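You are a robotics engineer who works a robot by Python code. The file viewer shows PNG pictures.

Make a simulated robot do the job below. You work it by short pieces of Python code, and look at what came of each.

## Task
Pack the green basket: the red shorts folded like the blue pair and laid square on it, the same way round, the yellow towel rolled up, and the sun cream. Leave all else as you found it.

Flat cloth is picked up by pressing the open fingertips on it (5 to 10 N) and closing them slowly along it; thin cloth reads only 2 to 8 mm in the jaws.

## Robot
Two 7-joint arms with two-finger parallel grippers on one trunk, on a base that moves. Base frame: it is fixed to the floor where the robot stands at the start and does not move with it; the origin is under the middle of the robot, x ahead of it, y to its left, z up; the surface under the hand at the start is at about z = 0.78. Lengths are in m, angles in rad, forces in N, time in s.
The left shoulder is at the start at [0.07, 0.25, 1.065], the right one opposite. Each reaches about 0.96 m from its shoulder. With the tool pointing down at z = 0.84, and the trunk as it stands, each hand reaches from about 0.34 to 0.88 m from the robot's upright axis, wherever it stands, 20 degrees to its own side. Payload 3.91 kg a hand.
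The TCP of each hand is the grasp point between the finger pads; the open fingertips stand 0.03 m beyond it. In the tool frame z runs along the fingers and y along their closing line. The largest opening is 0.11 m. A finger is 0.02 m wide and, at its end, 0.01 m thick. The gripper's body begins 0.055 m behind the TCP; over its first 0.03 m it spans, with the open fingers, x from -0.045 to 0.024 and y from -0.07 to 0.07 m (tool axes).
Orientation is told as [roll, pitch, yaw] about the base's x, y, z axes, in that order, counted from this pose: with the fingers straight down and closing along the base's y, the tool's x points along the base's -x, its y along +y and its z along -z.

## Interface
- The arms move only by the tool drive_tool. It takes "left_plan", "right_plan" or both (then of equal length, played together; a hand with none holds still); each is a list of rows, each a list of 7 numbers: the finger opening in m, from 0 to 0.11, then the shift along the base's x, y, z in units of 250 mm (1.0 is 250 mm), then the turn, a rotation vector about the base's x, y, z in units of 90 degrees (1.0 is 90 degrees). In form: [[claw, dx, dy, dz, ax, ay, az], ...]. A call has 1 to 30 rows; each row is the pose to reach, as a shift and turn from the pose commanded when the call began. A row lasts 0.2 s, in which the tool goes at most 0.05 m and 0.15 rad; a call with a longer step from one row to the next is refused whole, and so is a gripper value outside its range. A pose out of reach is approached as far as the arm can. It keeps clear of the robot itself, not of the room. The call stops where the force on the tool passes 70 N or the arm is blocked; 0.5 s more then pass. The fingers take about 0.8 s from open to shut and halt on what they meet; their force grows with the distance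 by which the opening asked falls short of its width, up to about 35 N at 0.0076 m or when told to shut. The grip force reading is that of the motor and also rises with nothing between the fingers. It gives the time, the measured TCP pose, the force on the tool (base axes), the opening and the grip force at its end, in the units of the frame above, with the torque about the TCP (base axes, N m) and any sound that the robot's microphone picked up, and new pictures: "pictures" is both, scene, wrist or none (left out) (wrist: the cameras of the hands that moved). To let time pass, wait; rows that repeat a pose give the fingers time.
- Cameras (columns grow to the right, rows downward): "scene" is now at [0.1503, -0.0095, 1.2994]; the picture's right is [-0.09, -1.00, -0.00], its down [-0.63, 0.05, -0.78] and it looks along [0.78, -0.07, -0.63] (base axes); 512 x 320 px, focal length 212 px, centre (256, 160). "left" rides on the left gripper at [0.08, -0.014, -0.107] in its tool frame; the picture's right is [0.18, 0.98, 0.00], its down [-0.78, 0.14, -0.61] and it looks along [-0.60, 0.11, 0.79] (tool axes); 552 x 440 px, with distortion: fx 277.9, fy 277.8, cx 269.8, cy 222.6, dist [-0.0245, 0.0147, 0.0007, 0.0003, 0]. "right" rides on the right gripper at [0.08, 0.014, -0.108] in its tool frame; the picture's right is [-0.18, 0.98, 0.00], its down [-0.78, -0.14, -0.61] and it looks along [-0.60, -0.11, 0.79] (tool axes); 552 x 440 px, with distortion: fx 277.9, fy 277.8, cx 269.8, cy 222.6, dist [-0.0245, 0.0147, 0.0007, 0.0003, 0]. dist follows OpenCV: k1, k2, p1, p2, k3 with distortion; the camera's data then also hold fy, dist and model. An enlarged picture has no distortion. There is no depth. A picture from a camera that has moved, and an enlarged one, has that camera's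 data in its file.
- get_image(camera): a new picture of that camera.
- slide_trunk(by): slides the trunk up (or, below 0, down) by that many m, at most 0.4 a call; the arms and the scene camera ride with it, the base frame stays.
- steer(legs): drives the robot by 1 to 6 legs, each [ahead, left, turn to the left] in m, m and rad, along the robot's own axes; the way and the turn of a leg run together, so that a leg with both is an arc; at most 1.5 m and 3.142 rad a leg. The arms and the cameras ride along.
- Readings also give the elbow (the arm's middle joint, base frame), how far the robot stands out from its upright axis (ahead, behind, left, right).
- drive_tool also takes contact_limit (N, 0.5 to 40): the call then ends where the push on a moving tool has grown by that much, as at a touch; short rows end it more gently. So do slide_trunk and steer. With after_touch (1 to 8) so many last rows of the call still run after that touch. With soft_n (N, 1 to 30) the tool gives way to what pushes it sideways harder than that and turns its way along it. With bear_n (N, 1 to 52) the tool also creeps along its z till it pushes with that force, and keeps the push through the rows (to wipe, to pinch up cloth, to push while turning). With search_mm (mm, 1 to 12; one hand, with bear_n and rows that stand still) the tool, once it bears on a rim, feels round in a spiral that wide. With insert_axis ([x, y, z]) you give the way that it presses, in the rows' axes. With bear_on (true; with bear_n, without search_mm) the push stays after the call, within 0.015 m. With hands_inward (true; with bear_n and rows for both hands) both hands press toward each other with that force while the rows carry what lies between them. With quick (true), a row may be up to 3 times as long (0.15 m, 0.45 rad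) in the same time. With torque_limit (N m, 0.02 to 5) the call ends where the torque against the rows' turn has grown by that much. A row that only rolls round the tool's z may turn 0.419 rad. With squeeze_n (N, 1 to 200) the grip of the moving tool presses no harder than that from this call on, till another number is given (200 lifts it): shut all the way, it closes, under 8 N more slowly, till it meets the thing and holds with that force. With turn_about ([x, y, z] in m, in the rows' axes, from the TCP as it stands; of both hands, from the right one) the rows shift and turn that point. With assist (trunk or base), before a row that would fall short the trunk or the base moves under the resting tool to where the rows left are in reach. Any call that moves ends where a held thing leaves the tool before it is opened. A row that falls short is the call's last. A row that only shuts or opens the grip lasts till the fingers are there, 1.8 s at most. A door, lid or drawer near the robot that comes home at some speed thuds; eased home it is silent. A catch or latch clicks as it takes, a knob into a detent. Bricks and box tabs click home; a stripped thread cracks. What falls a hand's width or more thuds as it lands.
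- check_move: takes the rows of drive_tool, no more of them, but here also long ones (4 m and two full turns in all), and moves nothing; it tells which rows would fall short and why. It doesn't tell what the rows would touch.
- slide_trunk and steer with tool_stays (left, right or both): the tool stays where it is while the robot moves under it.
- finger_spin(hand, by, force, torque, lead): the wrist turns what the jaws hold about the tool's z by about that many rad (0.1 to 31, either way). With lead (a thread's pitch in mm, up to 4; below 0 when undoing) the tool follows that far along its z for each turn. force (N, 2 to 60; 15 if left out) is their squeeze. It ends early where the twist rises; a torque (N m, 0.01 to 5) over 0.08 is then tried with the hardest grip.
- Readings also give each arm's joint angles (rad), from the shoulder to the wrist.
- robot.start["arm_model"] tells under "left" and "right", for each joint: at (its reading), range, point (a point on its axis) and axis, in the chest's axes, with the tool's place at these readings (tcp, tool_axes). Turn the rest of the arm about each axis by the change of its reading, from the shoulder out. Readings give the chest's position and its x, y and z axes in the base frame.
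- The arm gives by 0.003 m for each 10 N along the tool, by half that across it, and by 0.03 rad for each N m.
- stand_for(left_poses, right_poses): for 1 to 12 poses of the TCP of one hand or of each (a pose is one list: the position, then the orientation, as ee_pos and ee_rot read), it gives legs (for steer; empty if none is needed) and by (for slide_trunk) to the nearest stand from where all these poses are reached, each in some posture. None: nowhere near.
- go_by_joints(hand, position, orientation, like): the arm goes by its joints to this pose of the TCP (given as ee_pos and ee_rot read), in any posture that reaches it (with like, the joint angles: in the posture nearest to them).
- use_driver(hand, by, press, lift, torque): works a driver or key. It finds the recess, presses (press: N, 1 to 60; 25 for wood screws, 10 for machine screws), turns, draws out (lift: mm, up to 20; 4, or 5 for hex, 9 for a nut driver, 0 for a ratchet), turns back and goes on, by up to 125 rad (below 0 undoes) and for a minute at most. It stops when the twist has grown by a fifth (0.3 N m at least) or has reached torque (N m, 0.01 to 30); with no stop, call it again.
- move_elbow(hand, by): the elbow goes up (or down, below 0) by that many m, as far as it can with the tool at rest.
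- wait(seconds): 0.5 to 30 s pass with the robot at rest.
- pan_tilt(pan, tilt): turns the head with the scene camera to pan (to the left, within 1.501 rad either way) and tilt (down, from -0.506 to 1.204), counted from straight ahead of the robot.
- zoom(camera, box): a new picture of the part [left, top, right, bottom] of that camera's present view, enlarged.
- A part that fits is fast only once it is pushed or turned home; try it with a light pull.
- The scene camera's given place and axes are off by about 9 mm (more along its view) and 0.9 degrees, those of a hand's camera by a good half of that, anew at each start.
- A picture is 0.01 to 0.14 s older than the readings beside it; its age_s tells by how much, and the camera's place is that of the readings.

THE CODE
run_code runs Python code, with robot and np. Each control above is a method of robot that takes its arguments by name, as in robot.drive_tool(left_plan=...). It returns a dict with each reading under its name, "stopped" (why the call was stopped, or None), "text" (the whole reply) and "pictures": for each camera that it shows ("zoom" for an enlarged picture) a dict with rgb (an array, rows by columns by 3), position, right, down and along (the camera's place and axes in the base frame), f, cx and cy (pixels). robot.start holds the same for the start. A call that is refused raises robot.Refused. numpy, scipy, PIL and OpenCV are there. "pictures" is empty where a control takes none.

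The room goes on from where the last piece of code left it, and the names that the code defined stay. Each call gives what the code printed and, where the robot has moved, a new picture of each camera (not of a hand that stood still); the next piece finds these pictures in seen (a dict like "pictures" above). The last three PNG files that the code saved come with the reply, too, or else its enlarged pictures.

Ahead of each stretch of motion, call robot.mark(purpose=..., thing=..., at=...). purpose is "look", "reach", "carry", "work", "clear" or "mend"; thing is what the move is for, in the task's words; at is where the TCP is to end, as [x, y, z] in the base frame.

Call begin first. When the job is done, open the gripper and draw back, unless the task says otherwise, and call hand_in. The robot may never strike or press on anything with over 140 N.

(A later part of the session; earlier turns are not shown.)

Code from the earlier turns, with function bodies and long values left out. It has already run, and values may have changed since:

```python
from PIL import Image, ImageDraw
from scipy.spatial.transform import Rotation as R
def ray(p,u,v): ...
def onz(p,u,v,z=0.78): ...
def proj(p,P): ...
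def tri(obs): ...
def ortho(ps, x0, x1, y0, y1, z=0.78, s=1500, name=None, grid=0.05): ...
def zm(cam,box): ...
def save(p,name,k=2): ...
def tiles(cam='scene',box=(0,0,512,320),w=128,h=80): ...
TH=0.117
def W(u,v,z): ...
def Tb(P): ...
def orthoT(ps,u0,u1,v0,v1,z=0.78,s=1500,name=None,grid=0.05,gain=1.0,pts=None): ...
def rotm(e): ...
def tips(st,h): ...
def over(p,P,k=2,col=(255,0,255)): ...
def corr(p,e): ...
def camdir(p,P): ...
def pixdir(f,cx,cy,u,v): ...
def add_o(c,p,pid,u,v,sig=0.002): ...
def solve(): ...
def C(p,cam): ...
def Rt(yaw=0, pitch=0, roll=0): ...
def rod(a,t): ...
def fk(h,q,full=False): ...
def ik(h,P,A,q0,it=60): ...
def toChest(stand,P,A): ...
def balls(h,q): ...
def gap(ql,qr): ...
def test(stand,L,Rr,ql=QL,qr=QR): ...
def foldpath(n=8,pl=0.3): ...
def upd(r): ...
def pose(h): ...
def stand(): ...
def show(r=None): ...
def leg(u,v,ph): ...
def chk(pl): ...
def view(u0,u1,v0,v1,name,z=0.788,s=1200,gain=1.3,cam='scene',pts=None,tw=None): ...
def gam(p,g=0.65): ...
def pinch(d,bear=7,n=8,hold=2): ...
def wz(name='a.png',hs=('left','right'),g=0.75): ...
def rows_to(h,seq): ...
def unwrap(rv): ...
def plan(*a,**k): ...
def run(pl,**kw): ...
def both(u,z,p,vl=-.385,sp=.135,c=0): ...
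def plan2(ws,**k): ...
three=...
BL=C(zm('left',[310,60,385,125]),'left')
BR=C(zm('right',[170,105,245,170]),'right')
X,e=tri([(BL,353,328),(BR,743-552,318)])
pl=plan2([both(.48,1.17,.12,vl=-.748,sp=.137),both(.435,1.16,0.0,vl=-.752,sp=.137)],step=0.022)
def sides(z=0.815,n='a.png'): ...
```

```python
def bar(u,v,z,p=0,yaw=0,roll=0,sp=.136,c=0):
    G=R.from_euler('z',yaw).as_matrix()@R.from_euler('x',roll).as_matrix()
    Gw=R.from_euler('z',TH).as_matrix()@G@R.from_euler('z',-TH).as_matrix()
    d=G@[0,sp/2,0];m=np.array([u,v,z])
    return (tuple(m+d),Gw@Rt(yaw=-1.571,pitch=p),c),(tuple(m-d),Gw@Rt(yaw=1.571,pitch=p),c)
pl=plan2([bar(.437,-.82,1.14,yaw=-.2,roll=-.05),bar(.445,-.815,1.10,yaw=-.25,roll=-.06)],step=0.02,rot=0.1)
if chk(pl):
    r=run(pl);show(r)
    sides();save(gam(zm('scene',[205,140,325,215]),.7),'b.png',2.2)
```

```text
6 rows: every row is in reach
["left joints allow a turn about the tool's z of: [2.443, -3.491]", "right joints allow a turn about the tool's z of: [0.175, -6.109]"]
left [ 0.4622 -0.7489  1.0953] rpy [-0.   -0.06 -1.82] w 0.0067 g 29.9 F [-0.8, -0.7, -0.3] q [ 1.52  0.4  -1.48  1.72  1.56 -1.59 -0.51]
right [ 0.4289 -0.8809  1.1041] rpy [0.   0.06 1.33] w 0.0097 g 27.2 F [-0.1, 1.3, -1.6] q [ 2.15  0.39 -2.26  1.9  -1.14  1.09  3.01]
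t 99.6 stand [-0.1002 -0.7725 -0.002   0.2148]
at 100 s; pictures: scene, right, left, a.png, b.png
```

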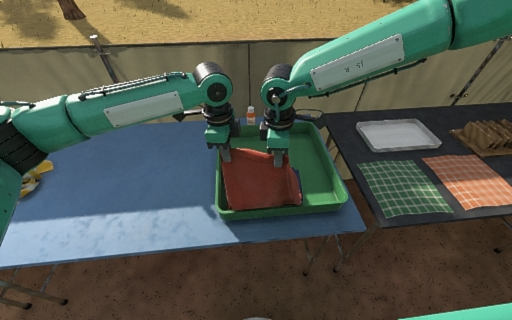

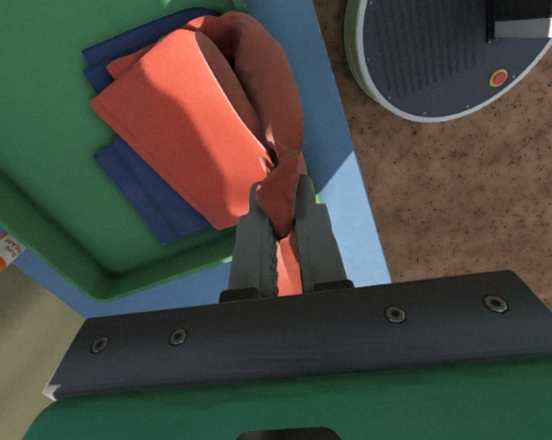

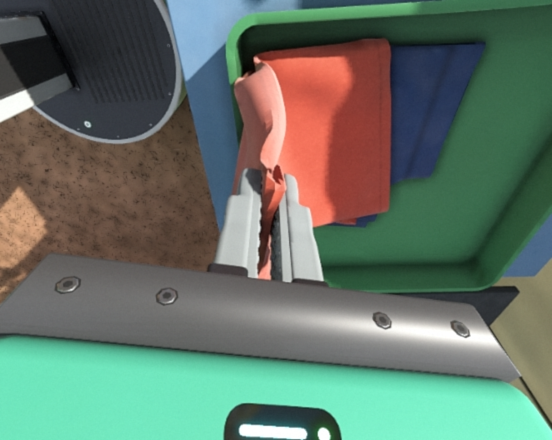

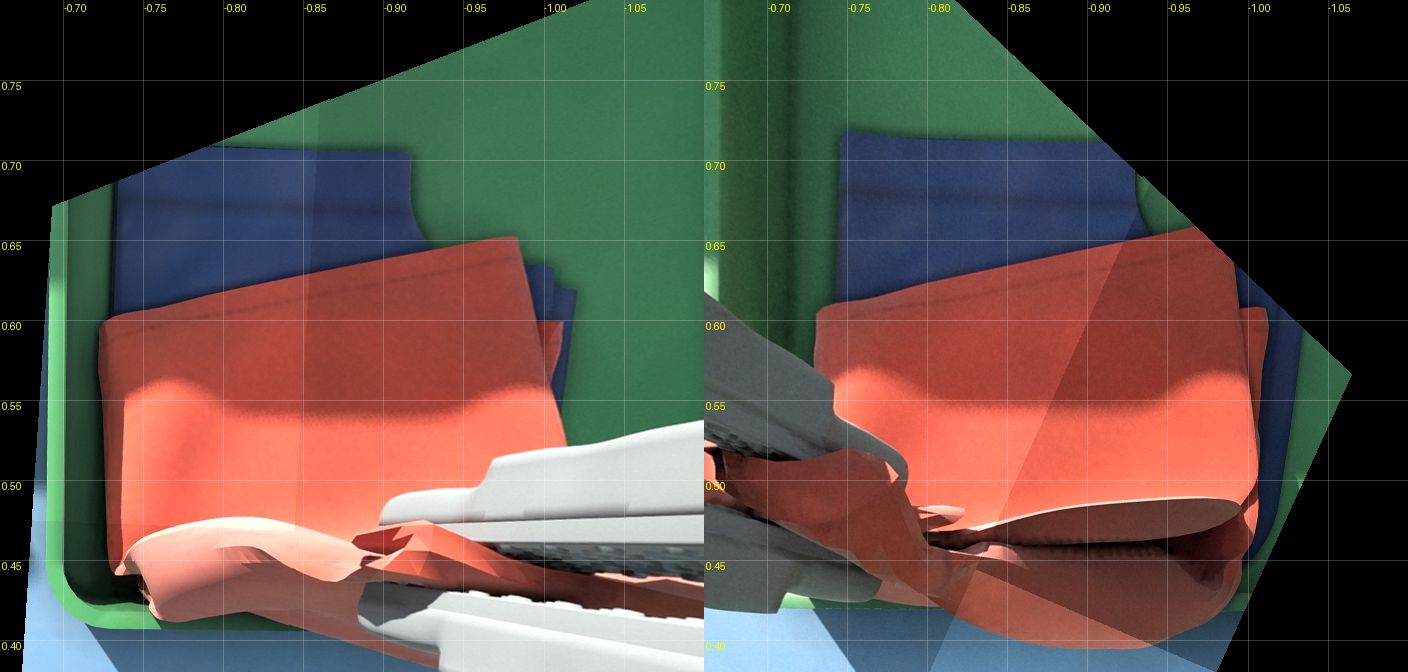

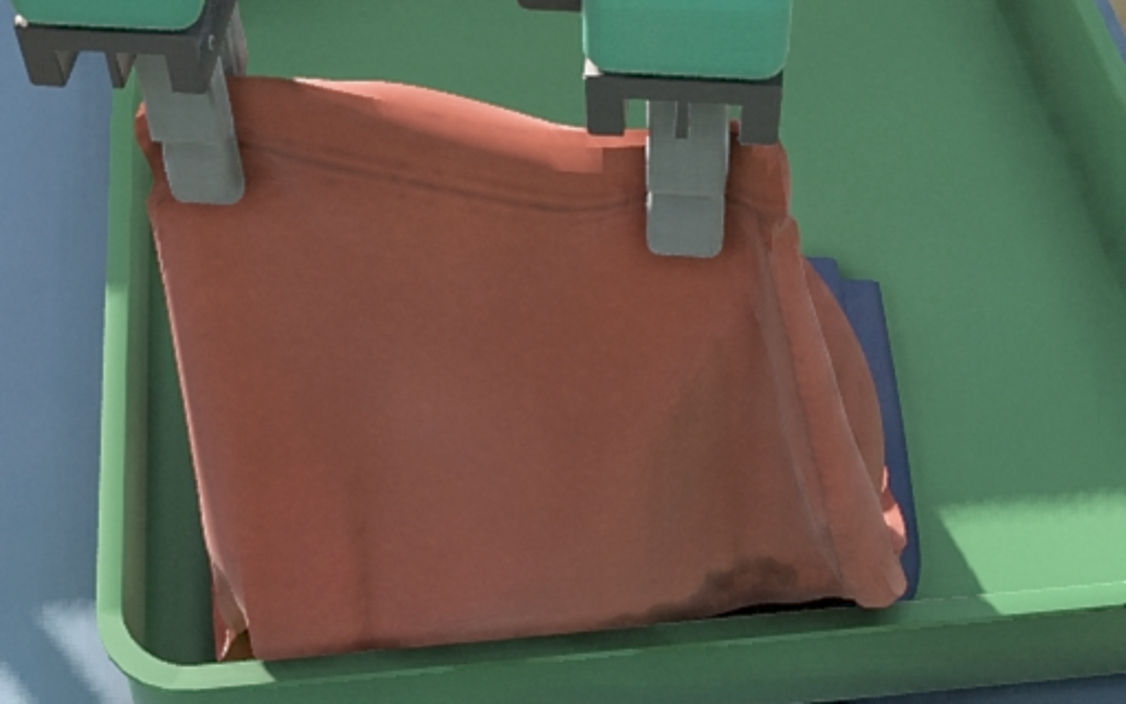

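```python
pl=plan2([bar(.47,-.83,1.15,yaw=-.25,roll=-.07),bar(.505,-.842,1.195,yaw=-.25,roll=-.08),bar(.475,-.842,1.17,yaw=-.27,roll=-.08)],step=0.025,rot=0.1)
if chk(pl):
    robot.mark(purpose='mend',thing='red shorts',at=W(.49,-.775,1.17).tolist())
    r=run(pl);show(r)
    sides();save(gam(zm('scene',[205,140,325,215]),.7),'b.png',2.2)
```

```text
8 rows: every row is in reach
["left joints allow a turn about the tool's z of: [2.269, -3.665]", "right joints allow a turn about the tool's z of: [0.349, -5.934]"]
left [ 0.4928 -0.777   1.1655] rpy [ 0.   -0.08 -1.84] w 0.0067 g 30.2 F [-0.8, 0.3, -0.7] q [ 1.61  0.31 -1.42  1.56  1.64 -1.66 -0.58]
right [ 0.4558 -0.9073  1.1755] rpy [-0.01  0.08  1.3 ] w 0.0097 g 27.1 F [0.4, 0.8, -1.6] q [ 2.24  0.45 -2.22  1.81 -1.05  1.26  2.9 ]
t 102.3 stand [-0.1002 -0.7725 -0.002   0.2158]
at 103 s; pictures: scene, right, left, a.png, b.png
```

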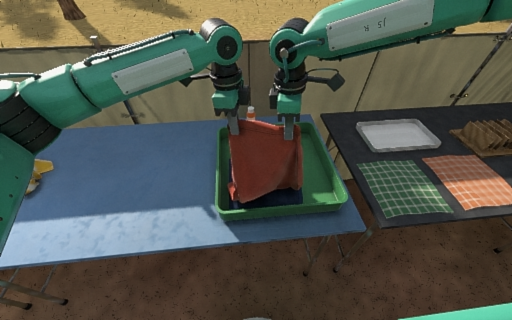

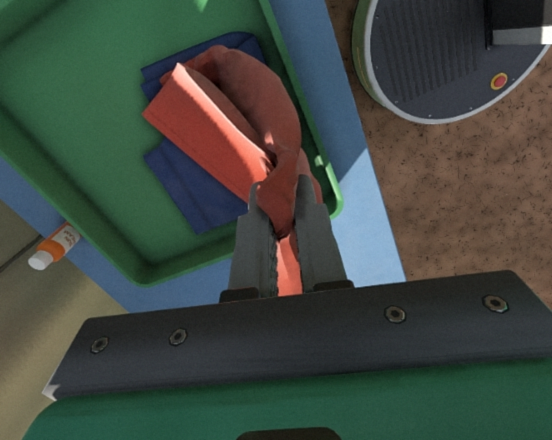

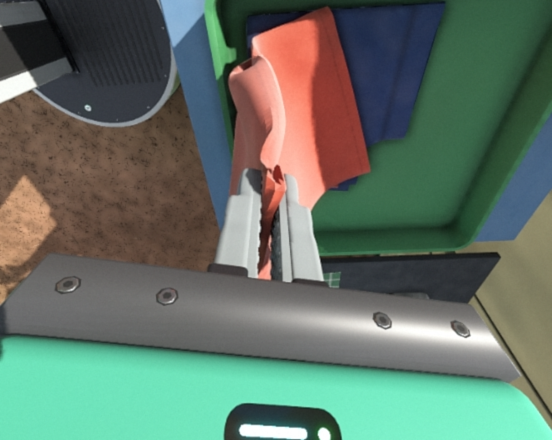

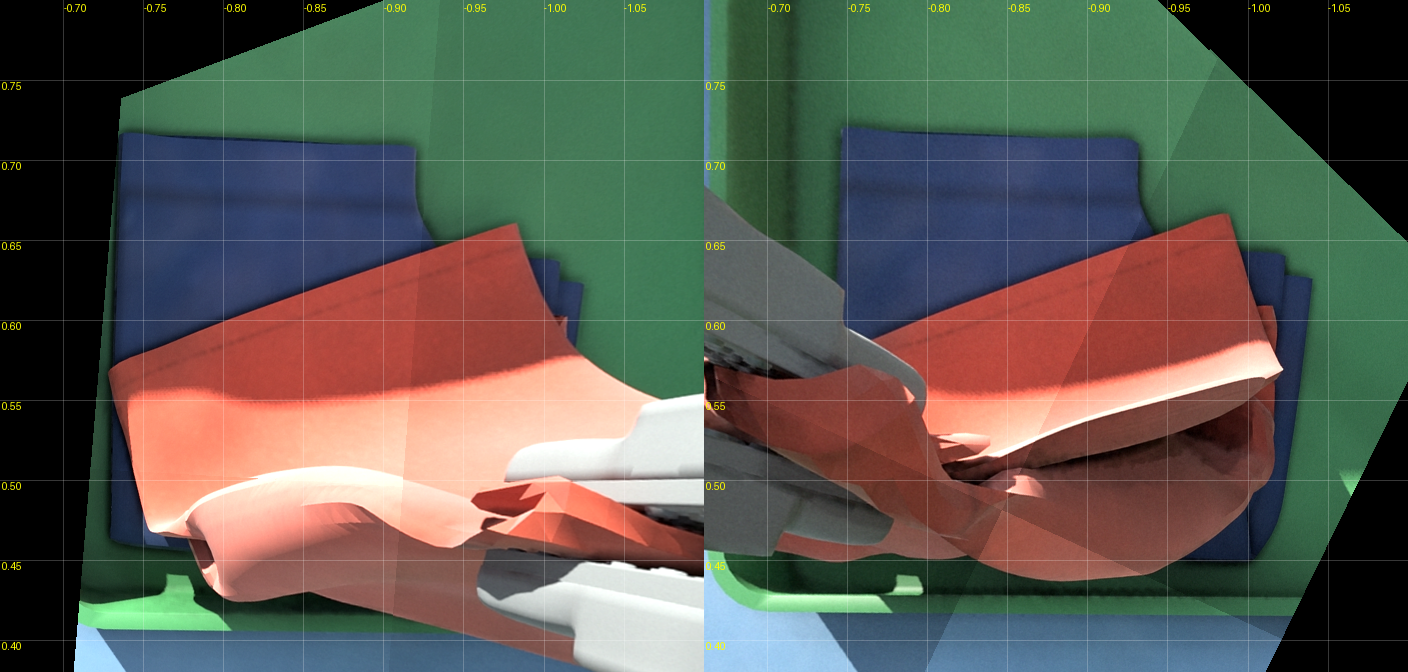

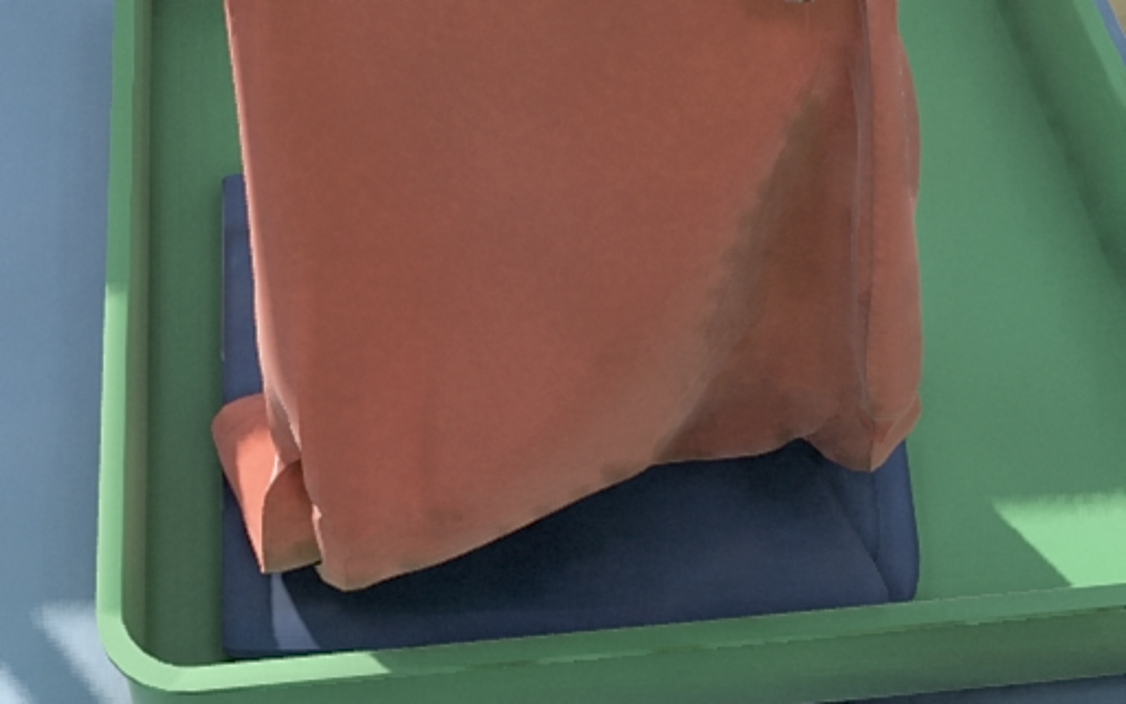

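```python
pl=plan2([bar(.54,-.825,1.21,yaw=-.12,roll=-.05),bar(.60,-.81,1.25,yaw=-.05,roll=-.03,p=.1)],step=0.025,rot=0.1)
if chk(pl):
    robot.mark(purpose='mend',thing='red shorts',at=W(.6,-.742,1.25).tolist())
    r=run(pl);show(r)
    sides();save(gam(zm('scene',[205,125,335,215]),.7),'b.png',2.2)
```

```text
9 rows: every row is in reach
["left joints allow a turn about the tool's z of: [2.269, -3.665]", "right joints allow a turn about the tool's z of: [0.698, -5.411]"]
left [ 0.6034 -0.7421  1.2476] rpy [ 0.1  -0.03 -1.63] w 0.0067 g 29.8 F [-0.4, -0.1, -1.1] q [ 1.74  0.23 -1.41  1.18  1.59 -1.73 -0.67]
right [ 0.5969 -0.8775  1.252 ] rpy [-0.1   0.03  1.52] w 0.0097 g 27.1 F [0.4, 0.3, -1.8] q [ 2.14  0.29 -2.1   1.28 -1.05  1.4   2.43]
t 105.6 stand [-0.1002 -0.7725 -0.002   0.2153]
at 107 s; pictures: scene, right, left, a.png, b.png
```

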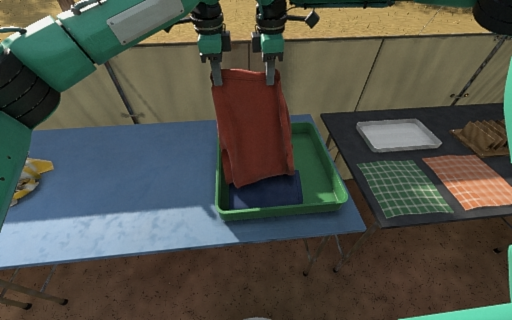

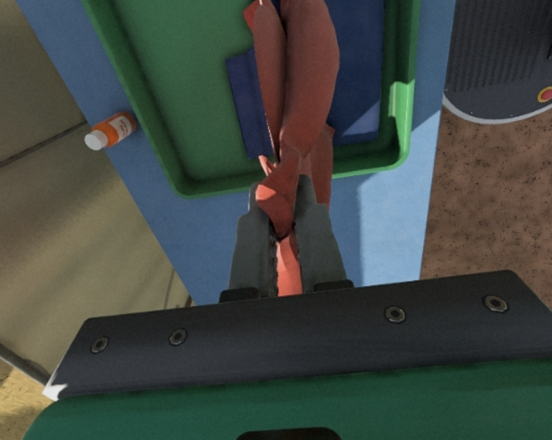

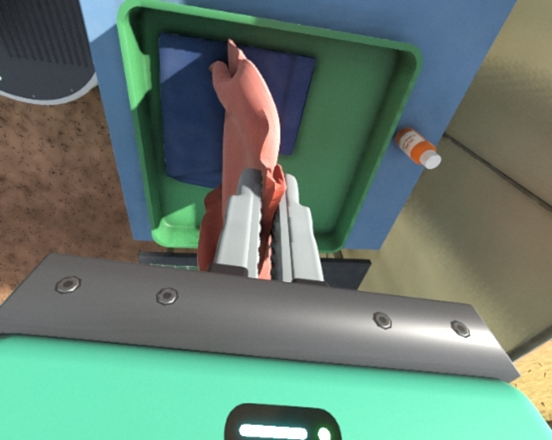

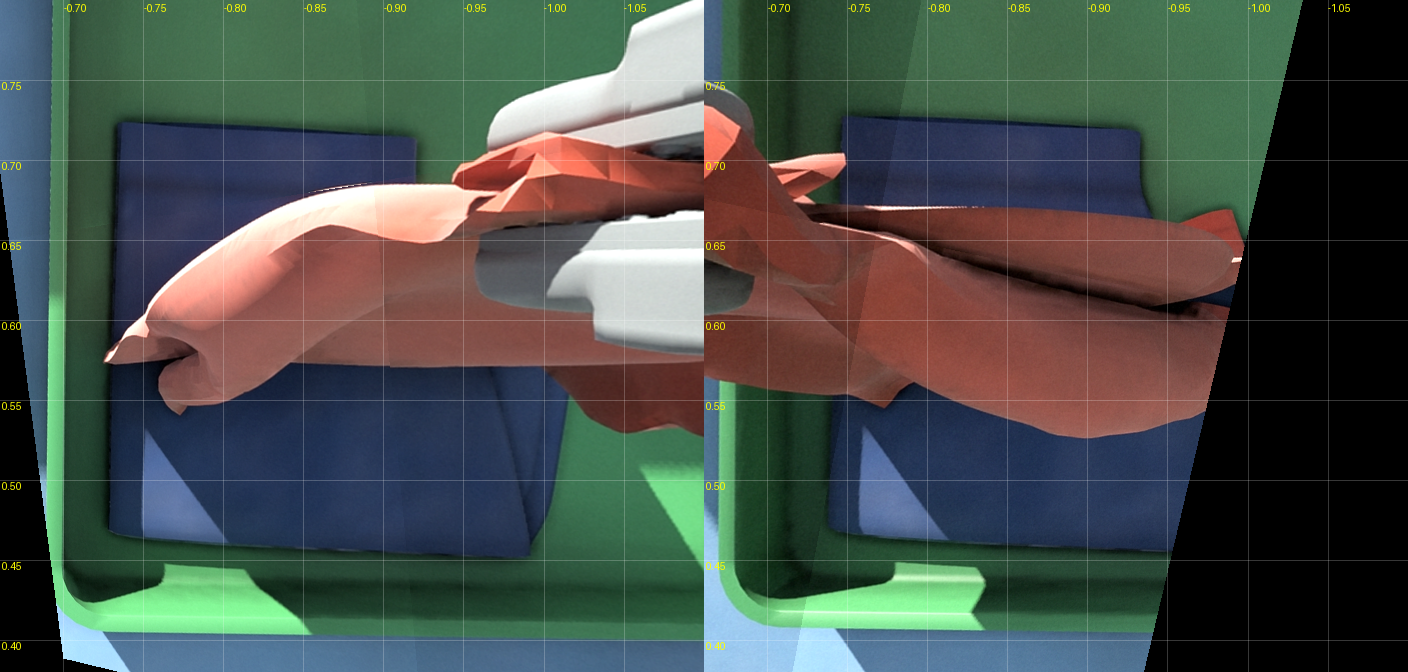

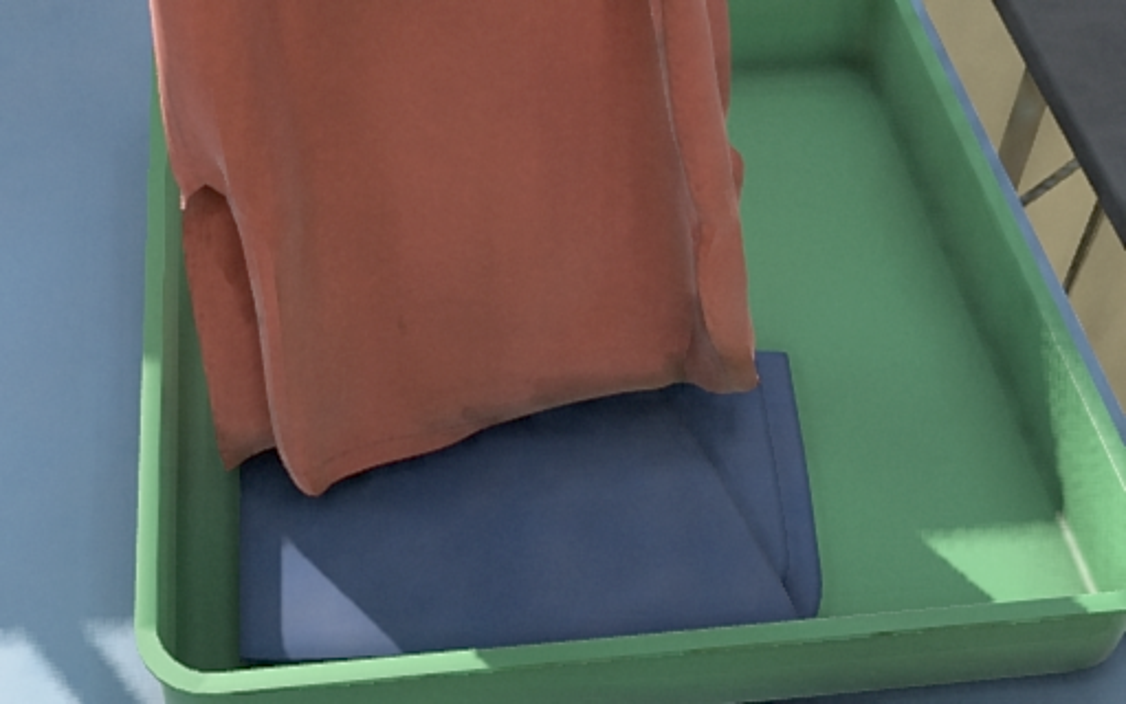

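```python
pl=plan2([bar(.615,-.817,1.268,yaw=-.1,roll=.03,p=.1),bar(.643,-.826,1.268,yaw=-.15,roll=.03,p=.12),bar(.64,-.828,1.252,yaw=-.15,roll=0,p=.12)],step=0.012,rot=0.1)
if chk(pl):
    r=run(pl);show(r)
    sides();save(gam(zm('scene',[205,125,335,215]),.7),'b.png',2.2)
```

```text
9 rows: every row is in reach
["left joints allow a turn about the tool's z of: [1.92, -3.84]", "right joints allow a turn about the tool's z of: [0.698, -5.411]"]
left [ 0.6502 -0.7606  1.2517] rpy [ 0.12  0.   -1.72] w 0.0067 g 29.9 F [-0.5, -0.3, -0.8] q [ 1.76  0.1  -1.44  0.91  1.55 -1.7  -0.9 ]
right [ 0.63   -0.8956  1.2521] rpy [-0.12 -0.    1.42] w 0.0097 g 27.4 F [0.0, 1.1, -1.8] q [ 2.1   0.29 -2.1   1.17 -1.05  1.39  2.44]
t 109.5 stand [-0.1002 -0.7725 -0.002   0.2154]
at 110 s; pictures: scene, right, left, a.png, b.png
```

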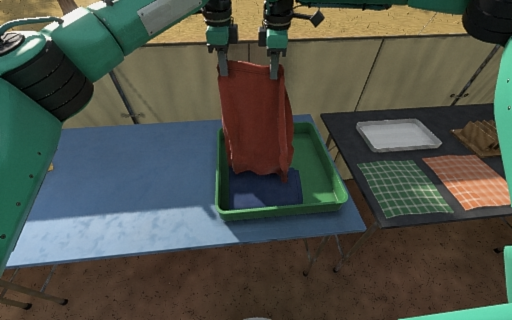

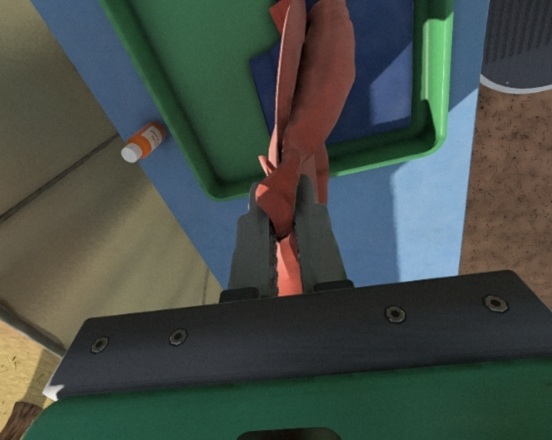

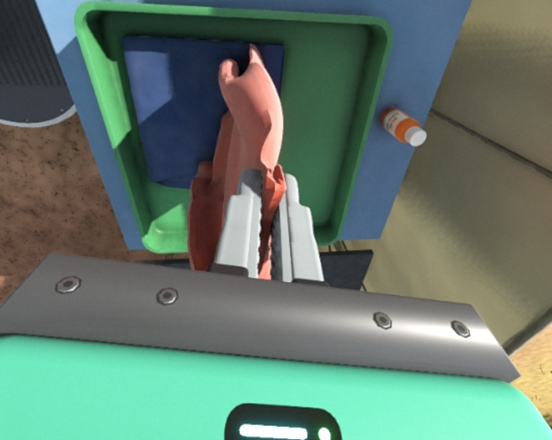

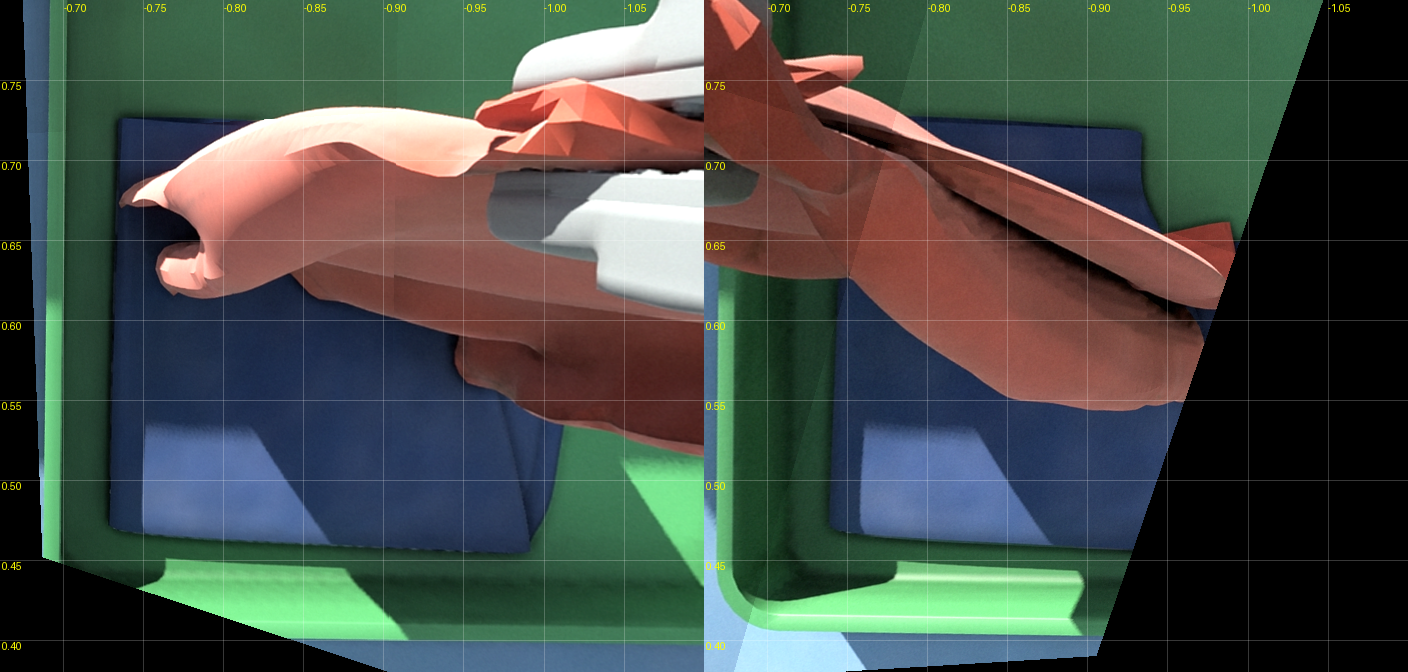

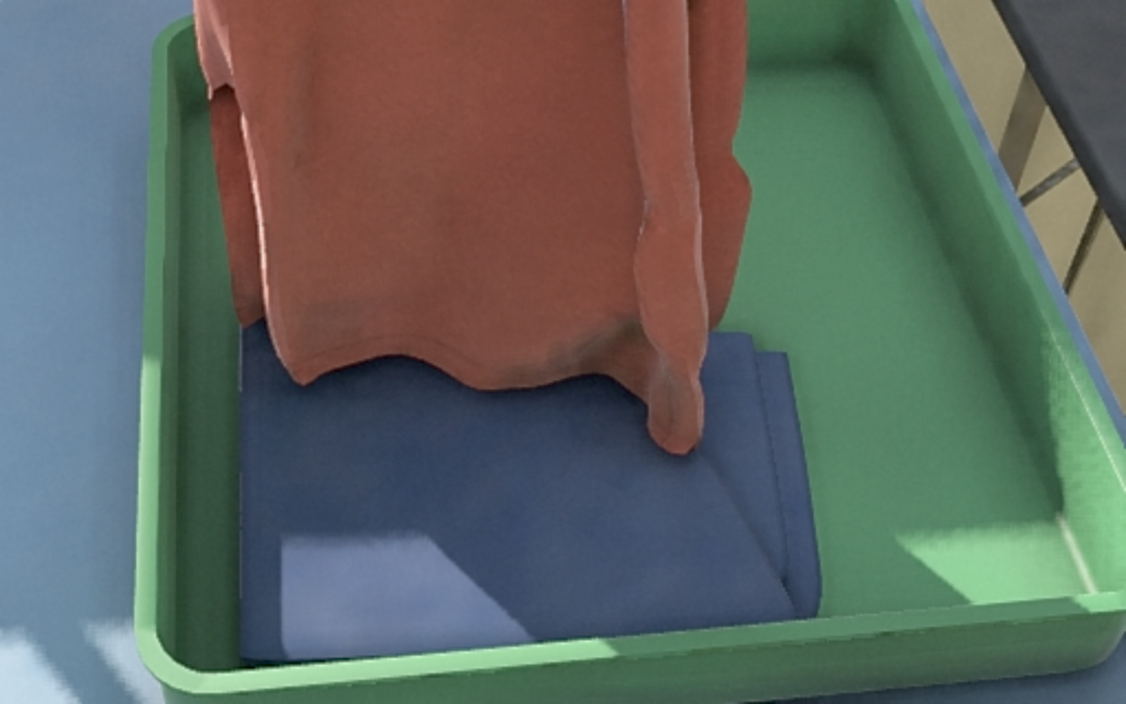

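```python
pl=plan2([bar(.645,-.84,1.285,yaw=-.08,p=.2),bar(.672,-.895,1.285,yaw=0,p=.25),bar(.675,-.905,1.257,yaw=0,p=.25)],step=0.014,rot=0.1)
if chk(pl):
    robot.mark(purpose='mend',thing='red shorts',at=W(.64,-.755,1.25).tolist())
    r=run(pl)
    save(gam(zm('scene',[205,125,335,215]),.7),'a.png',1.6)
    pl=plan2([bar(.668,-.858,1.253,p=.25),bar(.64,-.823,1.25,p=.25,yaw=-.05)],step=0.018)
    r=run(pl);show(r)
    sides(n='c.png');save(gam(zm('scene',[205,125,335,215]),.7),'b.png',2.2)
```

```text
11 rows: every row is in reach
["left joints allow a turn about the tool's z of: [2.269, -3.665]", "right joints allow a turn about the tool's z of: [0.698, -5.411]"]
left [ 0.6434 -0.7534  1.2502] rpy [ 0.25  0.   -1.62] w 0.0067 g 29.4 F [-0.4, -0.2, -1.2] q [ 1.77  0.18 -1.47  1.1   1.49 -1.62 -0.7 ]
right [ 0.6364 -0.8896  1.2503] rpy [-0.25 -0.    1.53] w 0.0097 g 27.3 F [0.2, 1.3, -1.6] q [ 2.13  0.3  -2.13  1.25 -1.13  1.26  2.41]
t 116.1 stand [-0.1002 -0.7725 -0.002   0.2153]
at 117 s; pictures: scene, right, left, a.png, c.png, b.png
```

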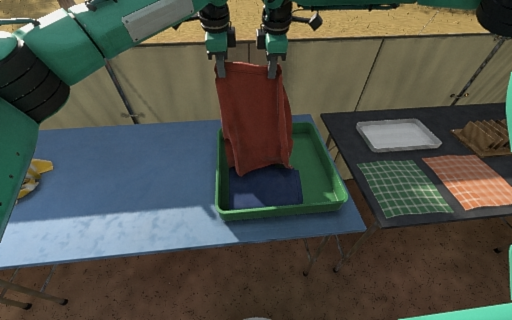

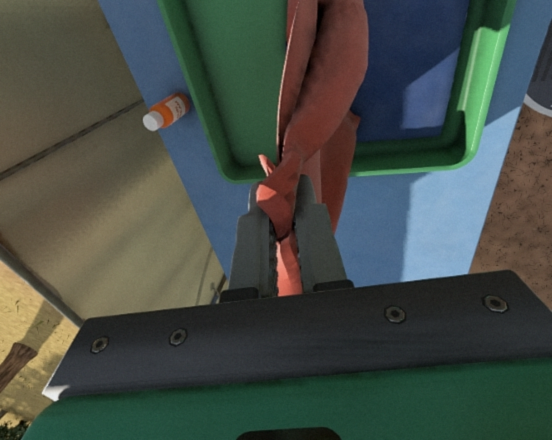

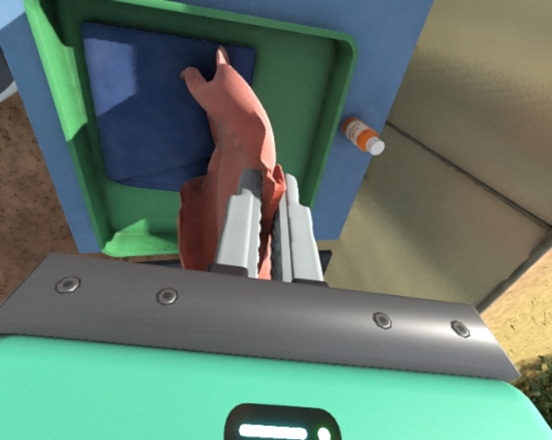

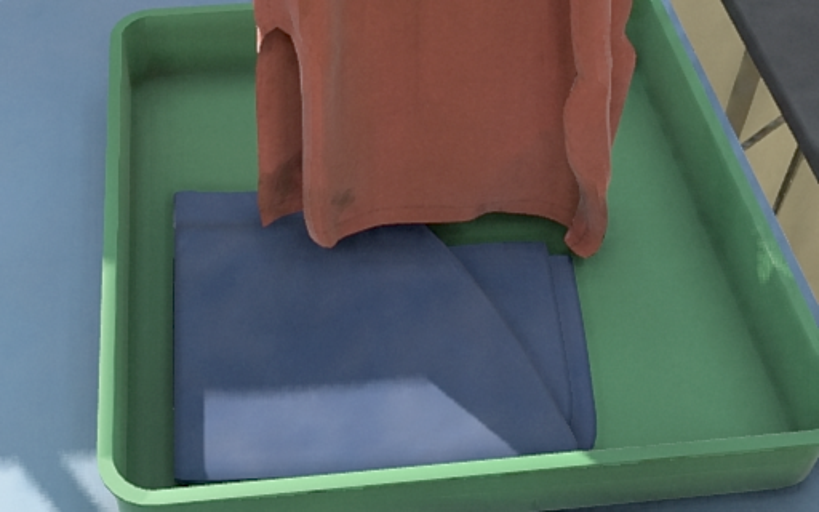

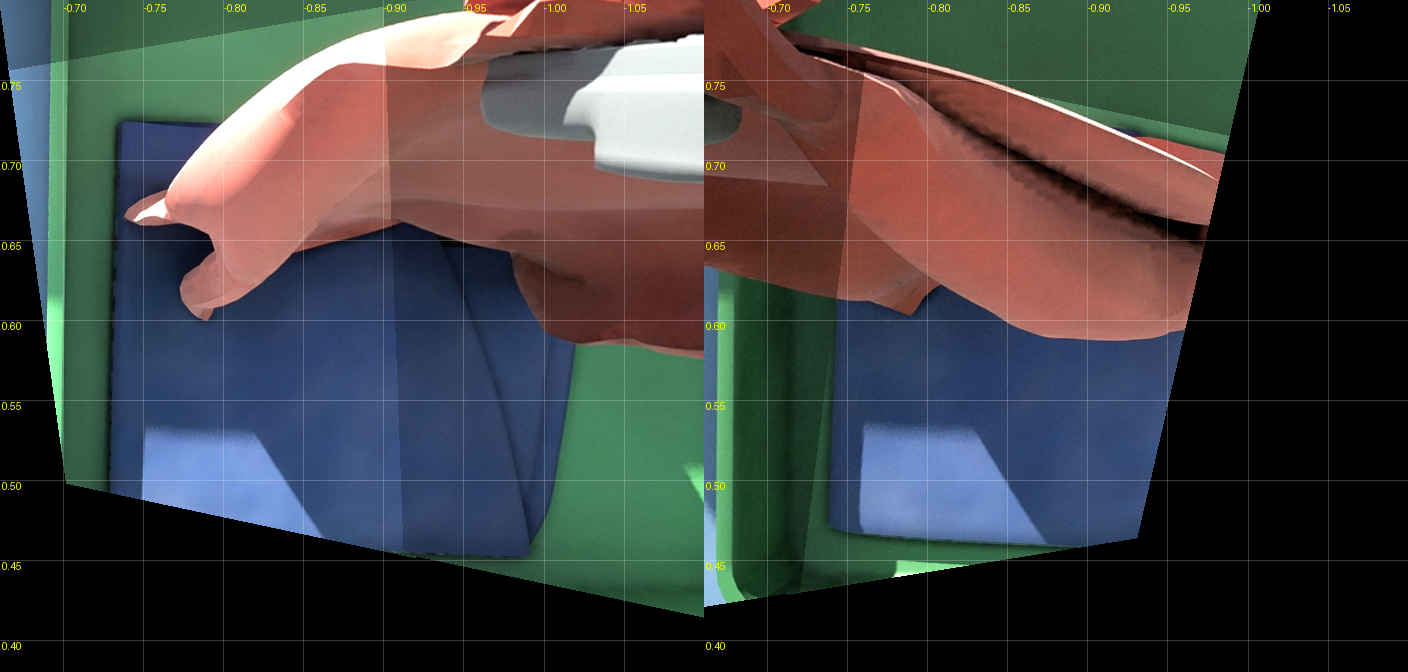

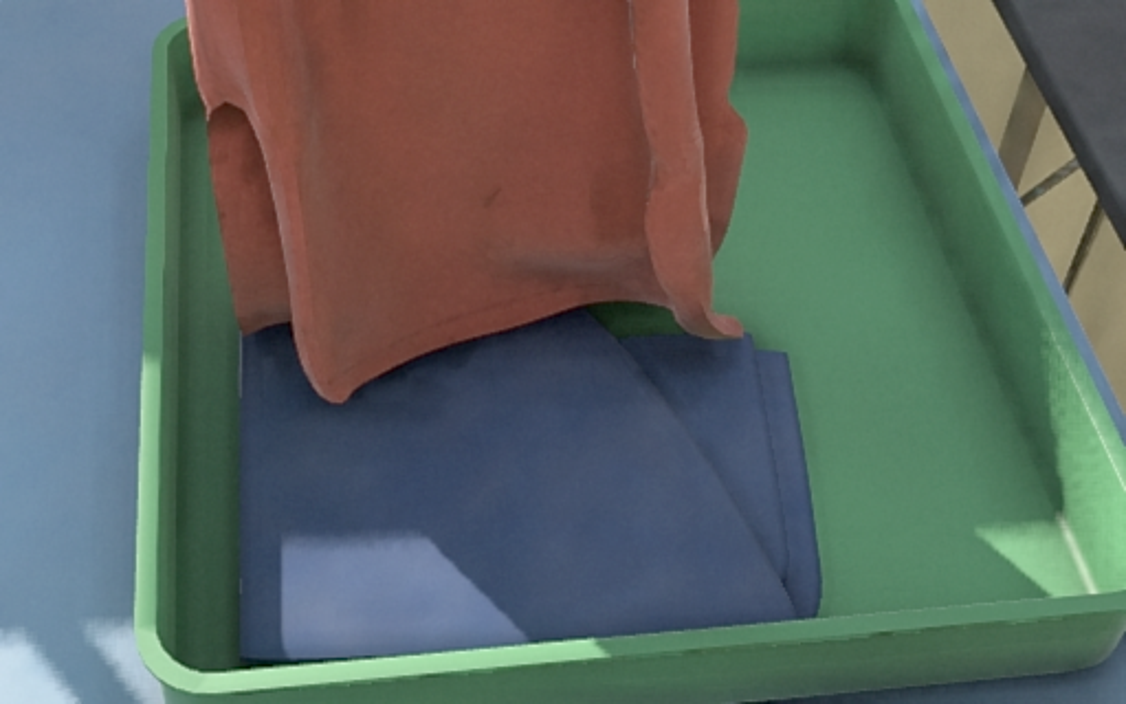

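```python
pl=plan2([bar(.595,-.812,1.243,yaw=-.15,roll=-.03,p=.2),bar(.54,-.808,1.215,yaw=-.25,roll=-.06,p=.1),bar(.475,-.805,1.17,yaw=-.3,roll=-.08,p=0.0)],step=0.022,rot=0.1)
if chk(pl):
    robot.mark(purpose='work',thing='red shorts',at=W(.495,-.74,1.165).tolist())
    r=run(pl);show(r)
    sides(n='c.png');save(gam(zm('scene',[205,125,335,215]),.7),'b.png',2.2)
```

```text
11 rows: every row is in reach
["left joints allow a turn about the tool's z of: [2.269, -3.665]", "right joints allow a turn about the tool's z of: [0.349, -6.109]"]
left [ 0.495  -0.741   1.1649] rpy [ 0.   -0.08 -1.87] w 0.0067 g 30.5 F [-0.5, 0.0, -1.0] q [ 1.62  0.39 -1.44  1.6   1.66 -1.65 -0.65]
right [ 0.4546 -0.8699  1.1755] rpy [-0.    0.09  1.27] w 0.008 g 21.5 F [0.5, 1.1, -2.0] q [ 2.22  0.37 -2.18  1.77 -1.02  1.26  2.97]
t 120.4 stand [-0.1002 -0.7725 -0.002   0.2141]
at 121 s; pictures: scene, right, left, c.png, b.png
```

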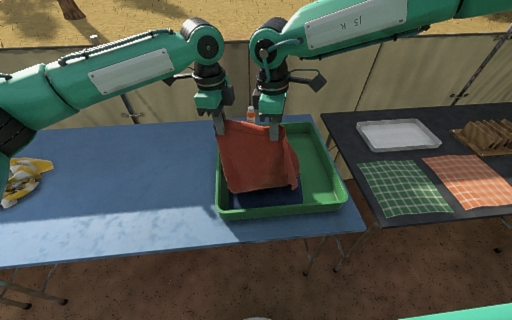

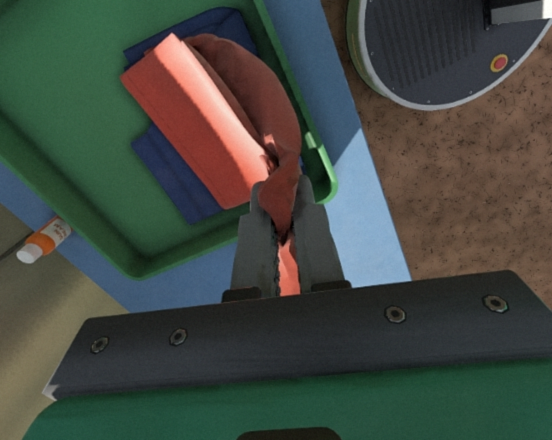

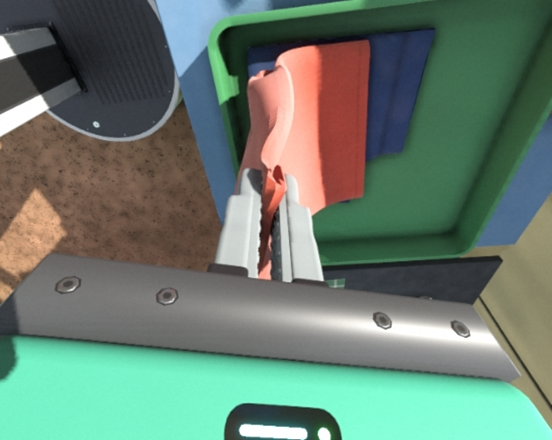

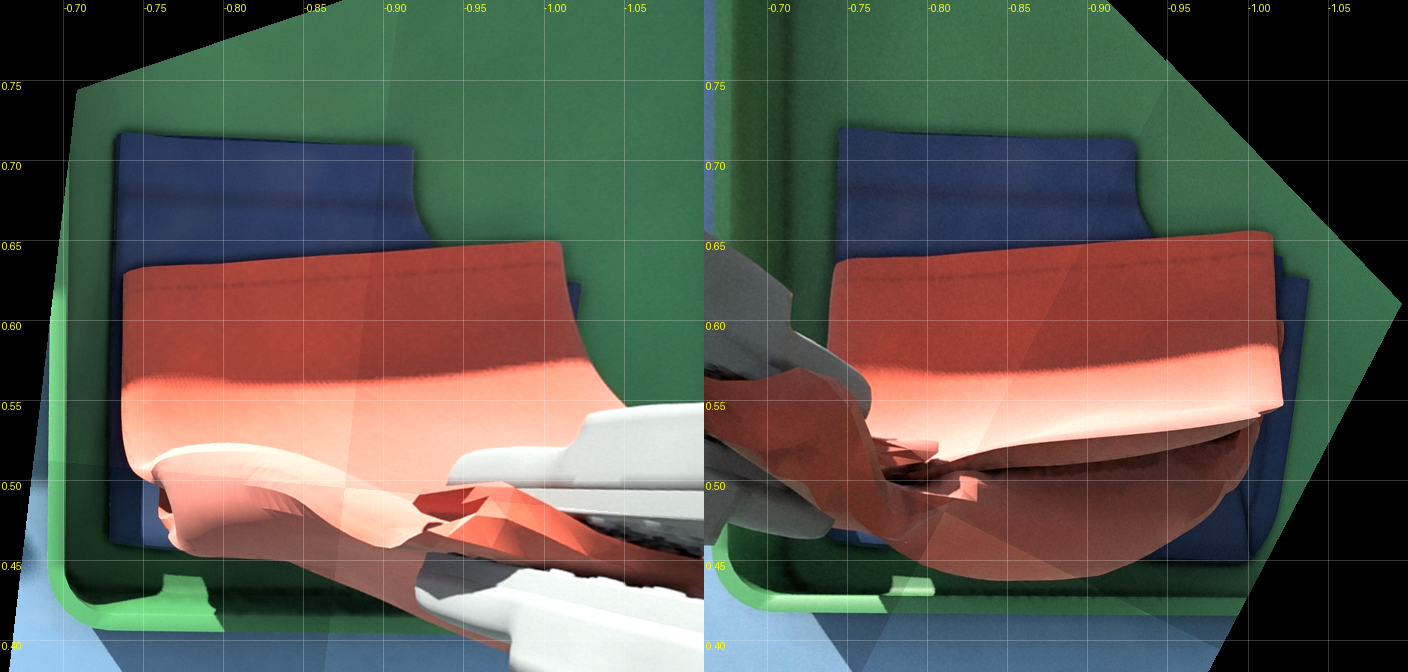

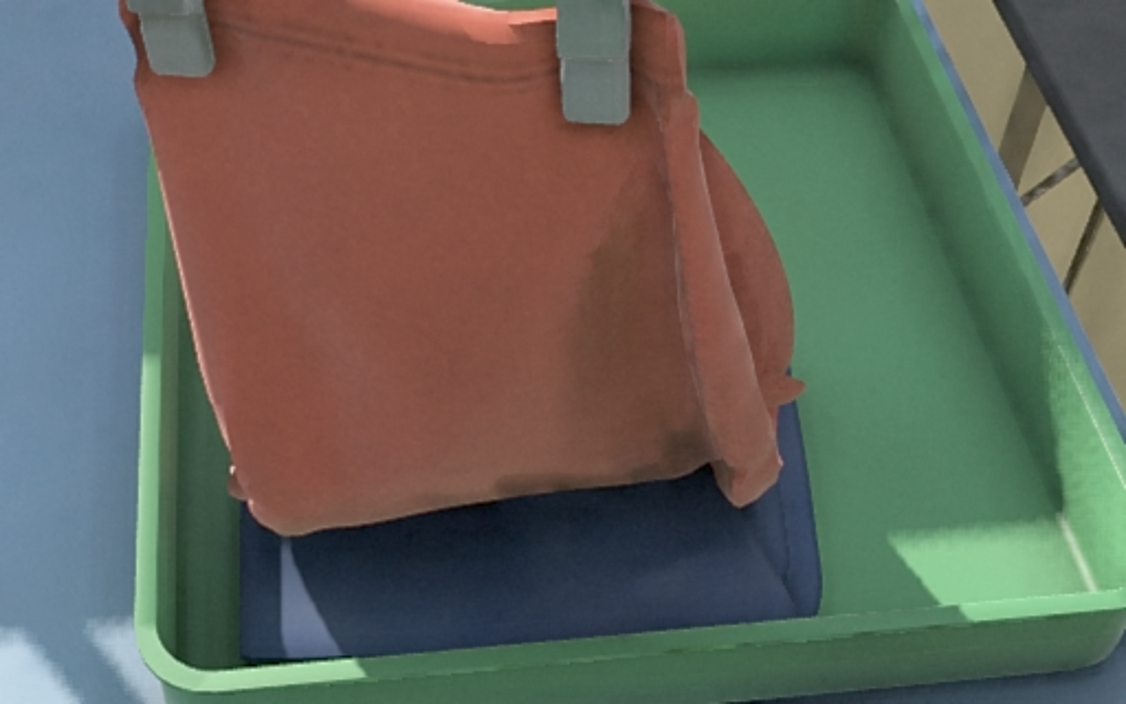

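```python
pl=plan2([bar(.462,-.809,1.135,yaw=-.25,roll=-.06),bar(.462,-.814,1.095,yaw=-.15,roll=-.03),bar(.50,-.818,1.055,yaw=-.06),bar(.56,-.82,1.005,yaw=-.03,p=.05)],step=0.022,rot=0.1)
if chk(pl):
    robot.mark(purpose='work',thing='red shorts',at=W(.65,-.752,.86).tolist())
    r=run(pl);show(r)
    sides(n='c.png');save(gam(zm('scene',[205,135,335,225]),.7),'b.png',2.2)
```

```text
12 rows: every row is in reach
["left joints allow a turn about the tool's z of: [2.443, -3.491]", "right joints allow a turn about the tool's z of: [0.524, -5.585]"]
left [ 0.5616 -0.7518  1.0053] rpy [ 0.05 -0.01 -1.61] w 0.0067 g 30.1 F [-0.3, -0.7, -0.8] q [ 1.44  0.28 -1.59  1.36  1.42 -1.46 -0.52]
right [ 0.5582 -0.8883  1.0056] rpy [-0.04  0.    1.54] w 0.008 g 20.6 F [-0.1, 1.1, -1.2] q [ 1.86  0.33 -2.25  1.48 -1.24  1.02  2.57]
t 123.4 stand [-0.1002 -0.7725 -0.002   0.2152]
at 124 s; pictures: scene, right, left, c.png, b.png
```

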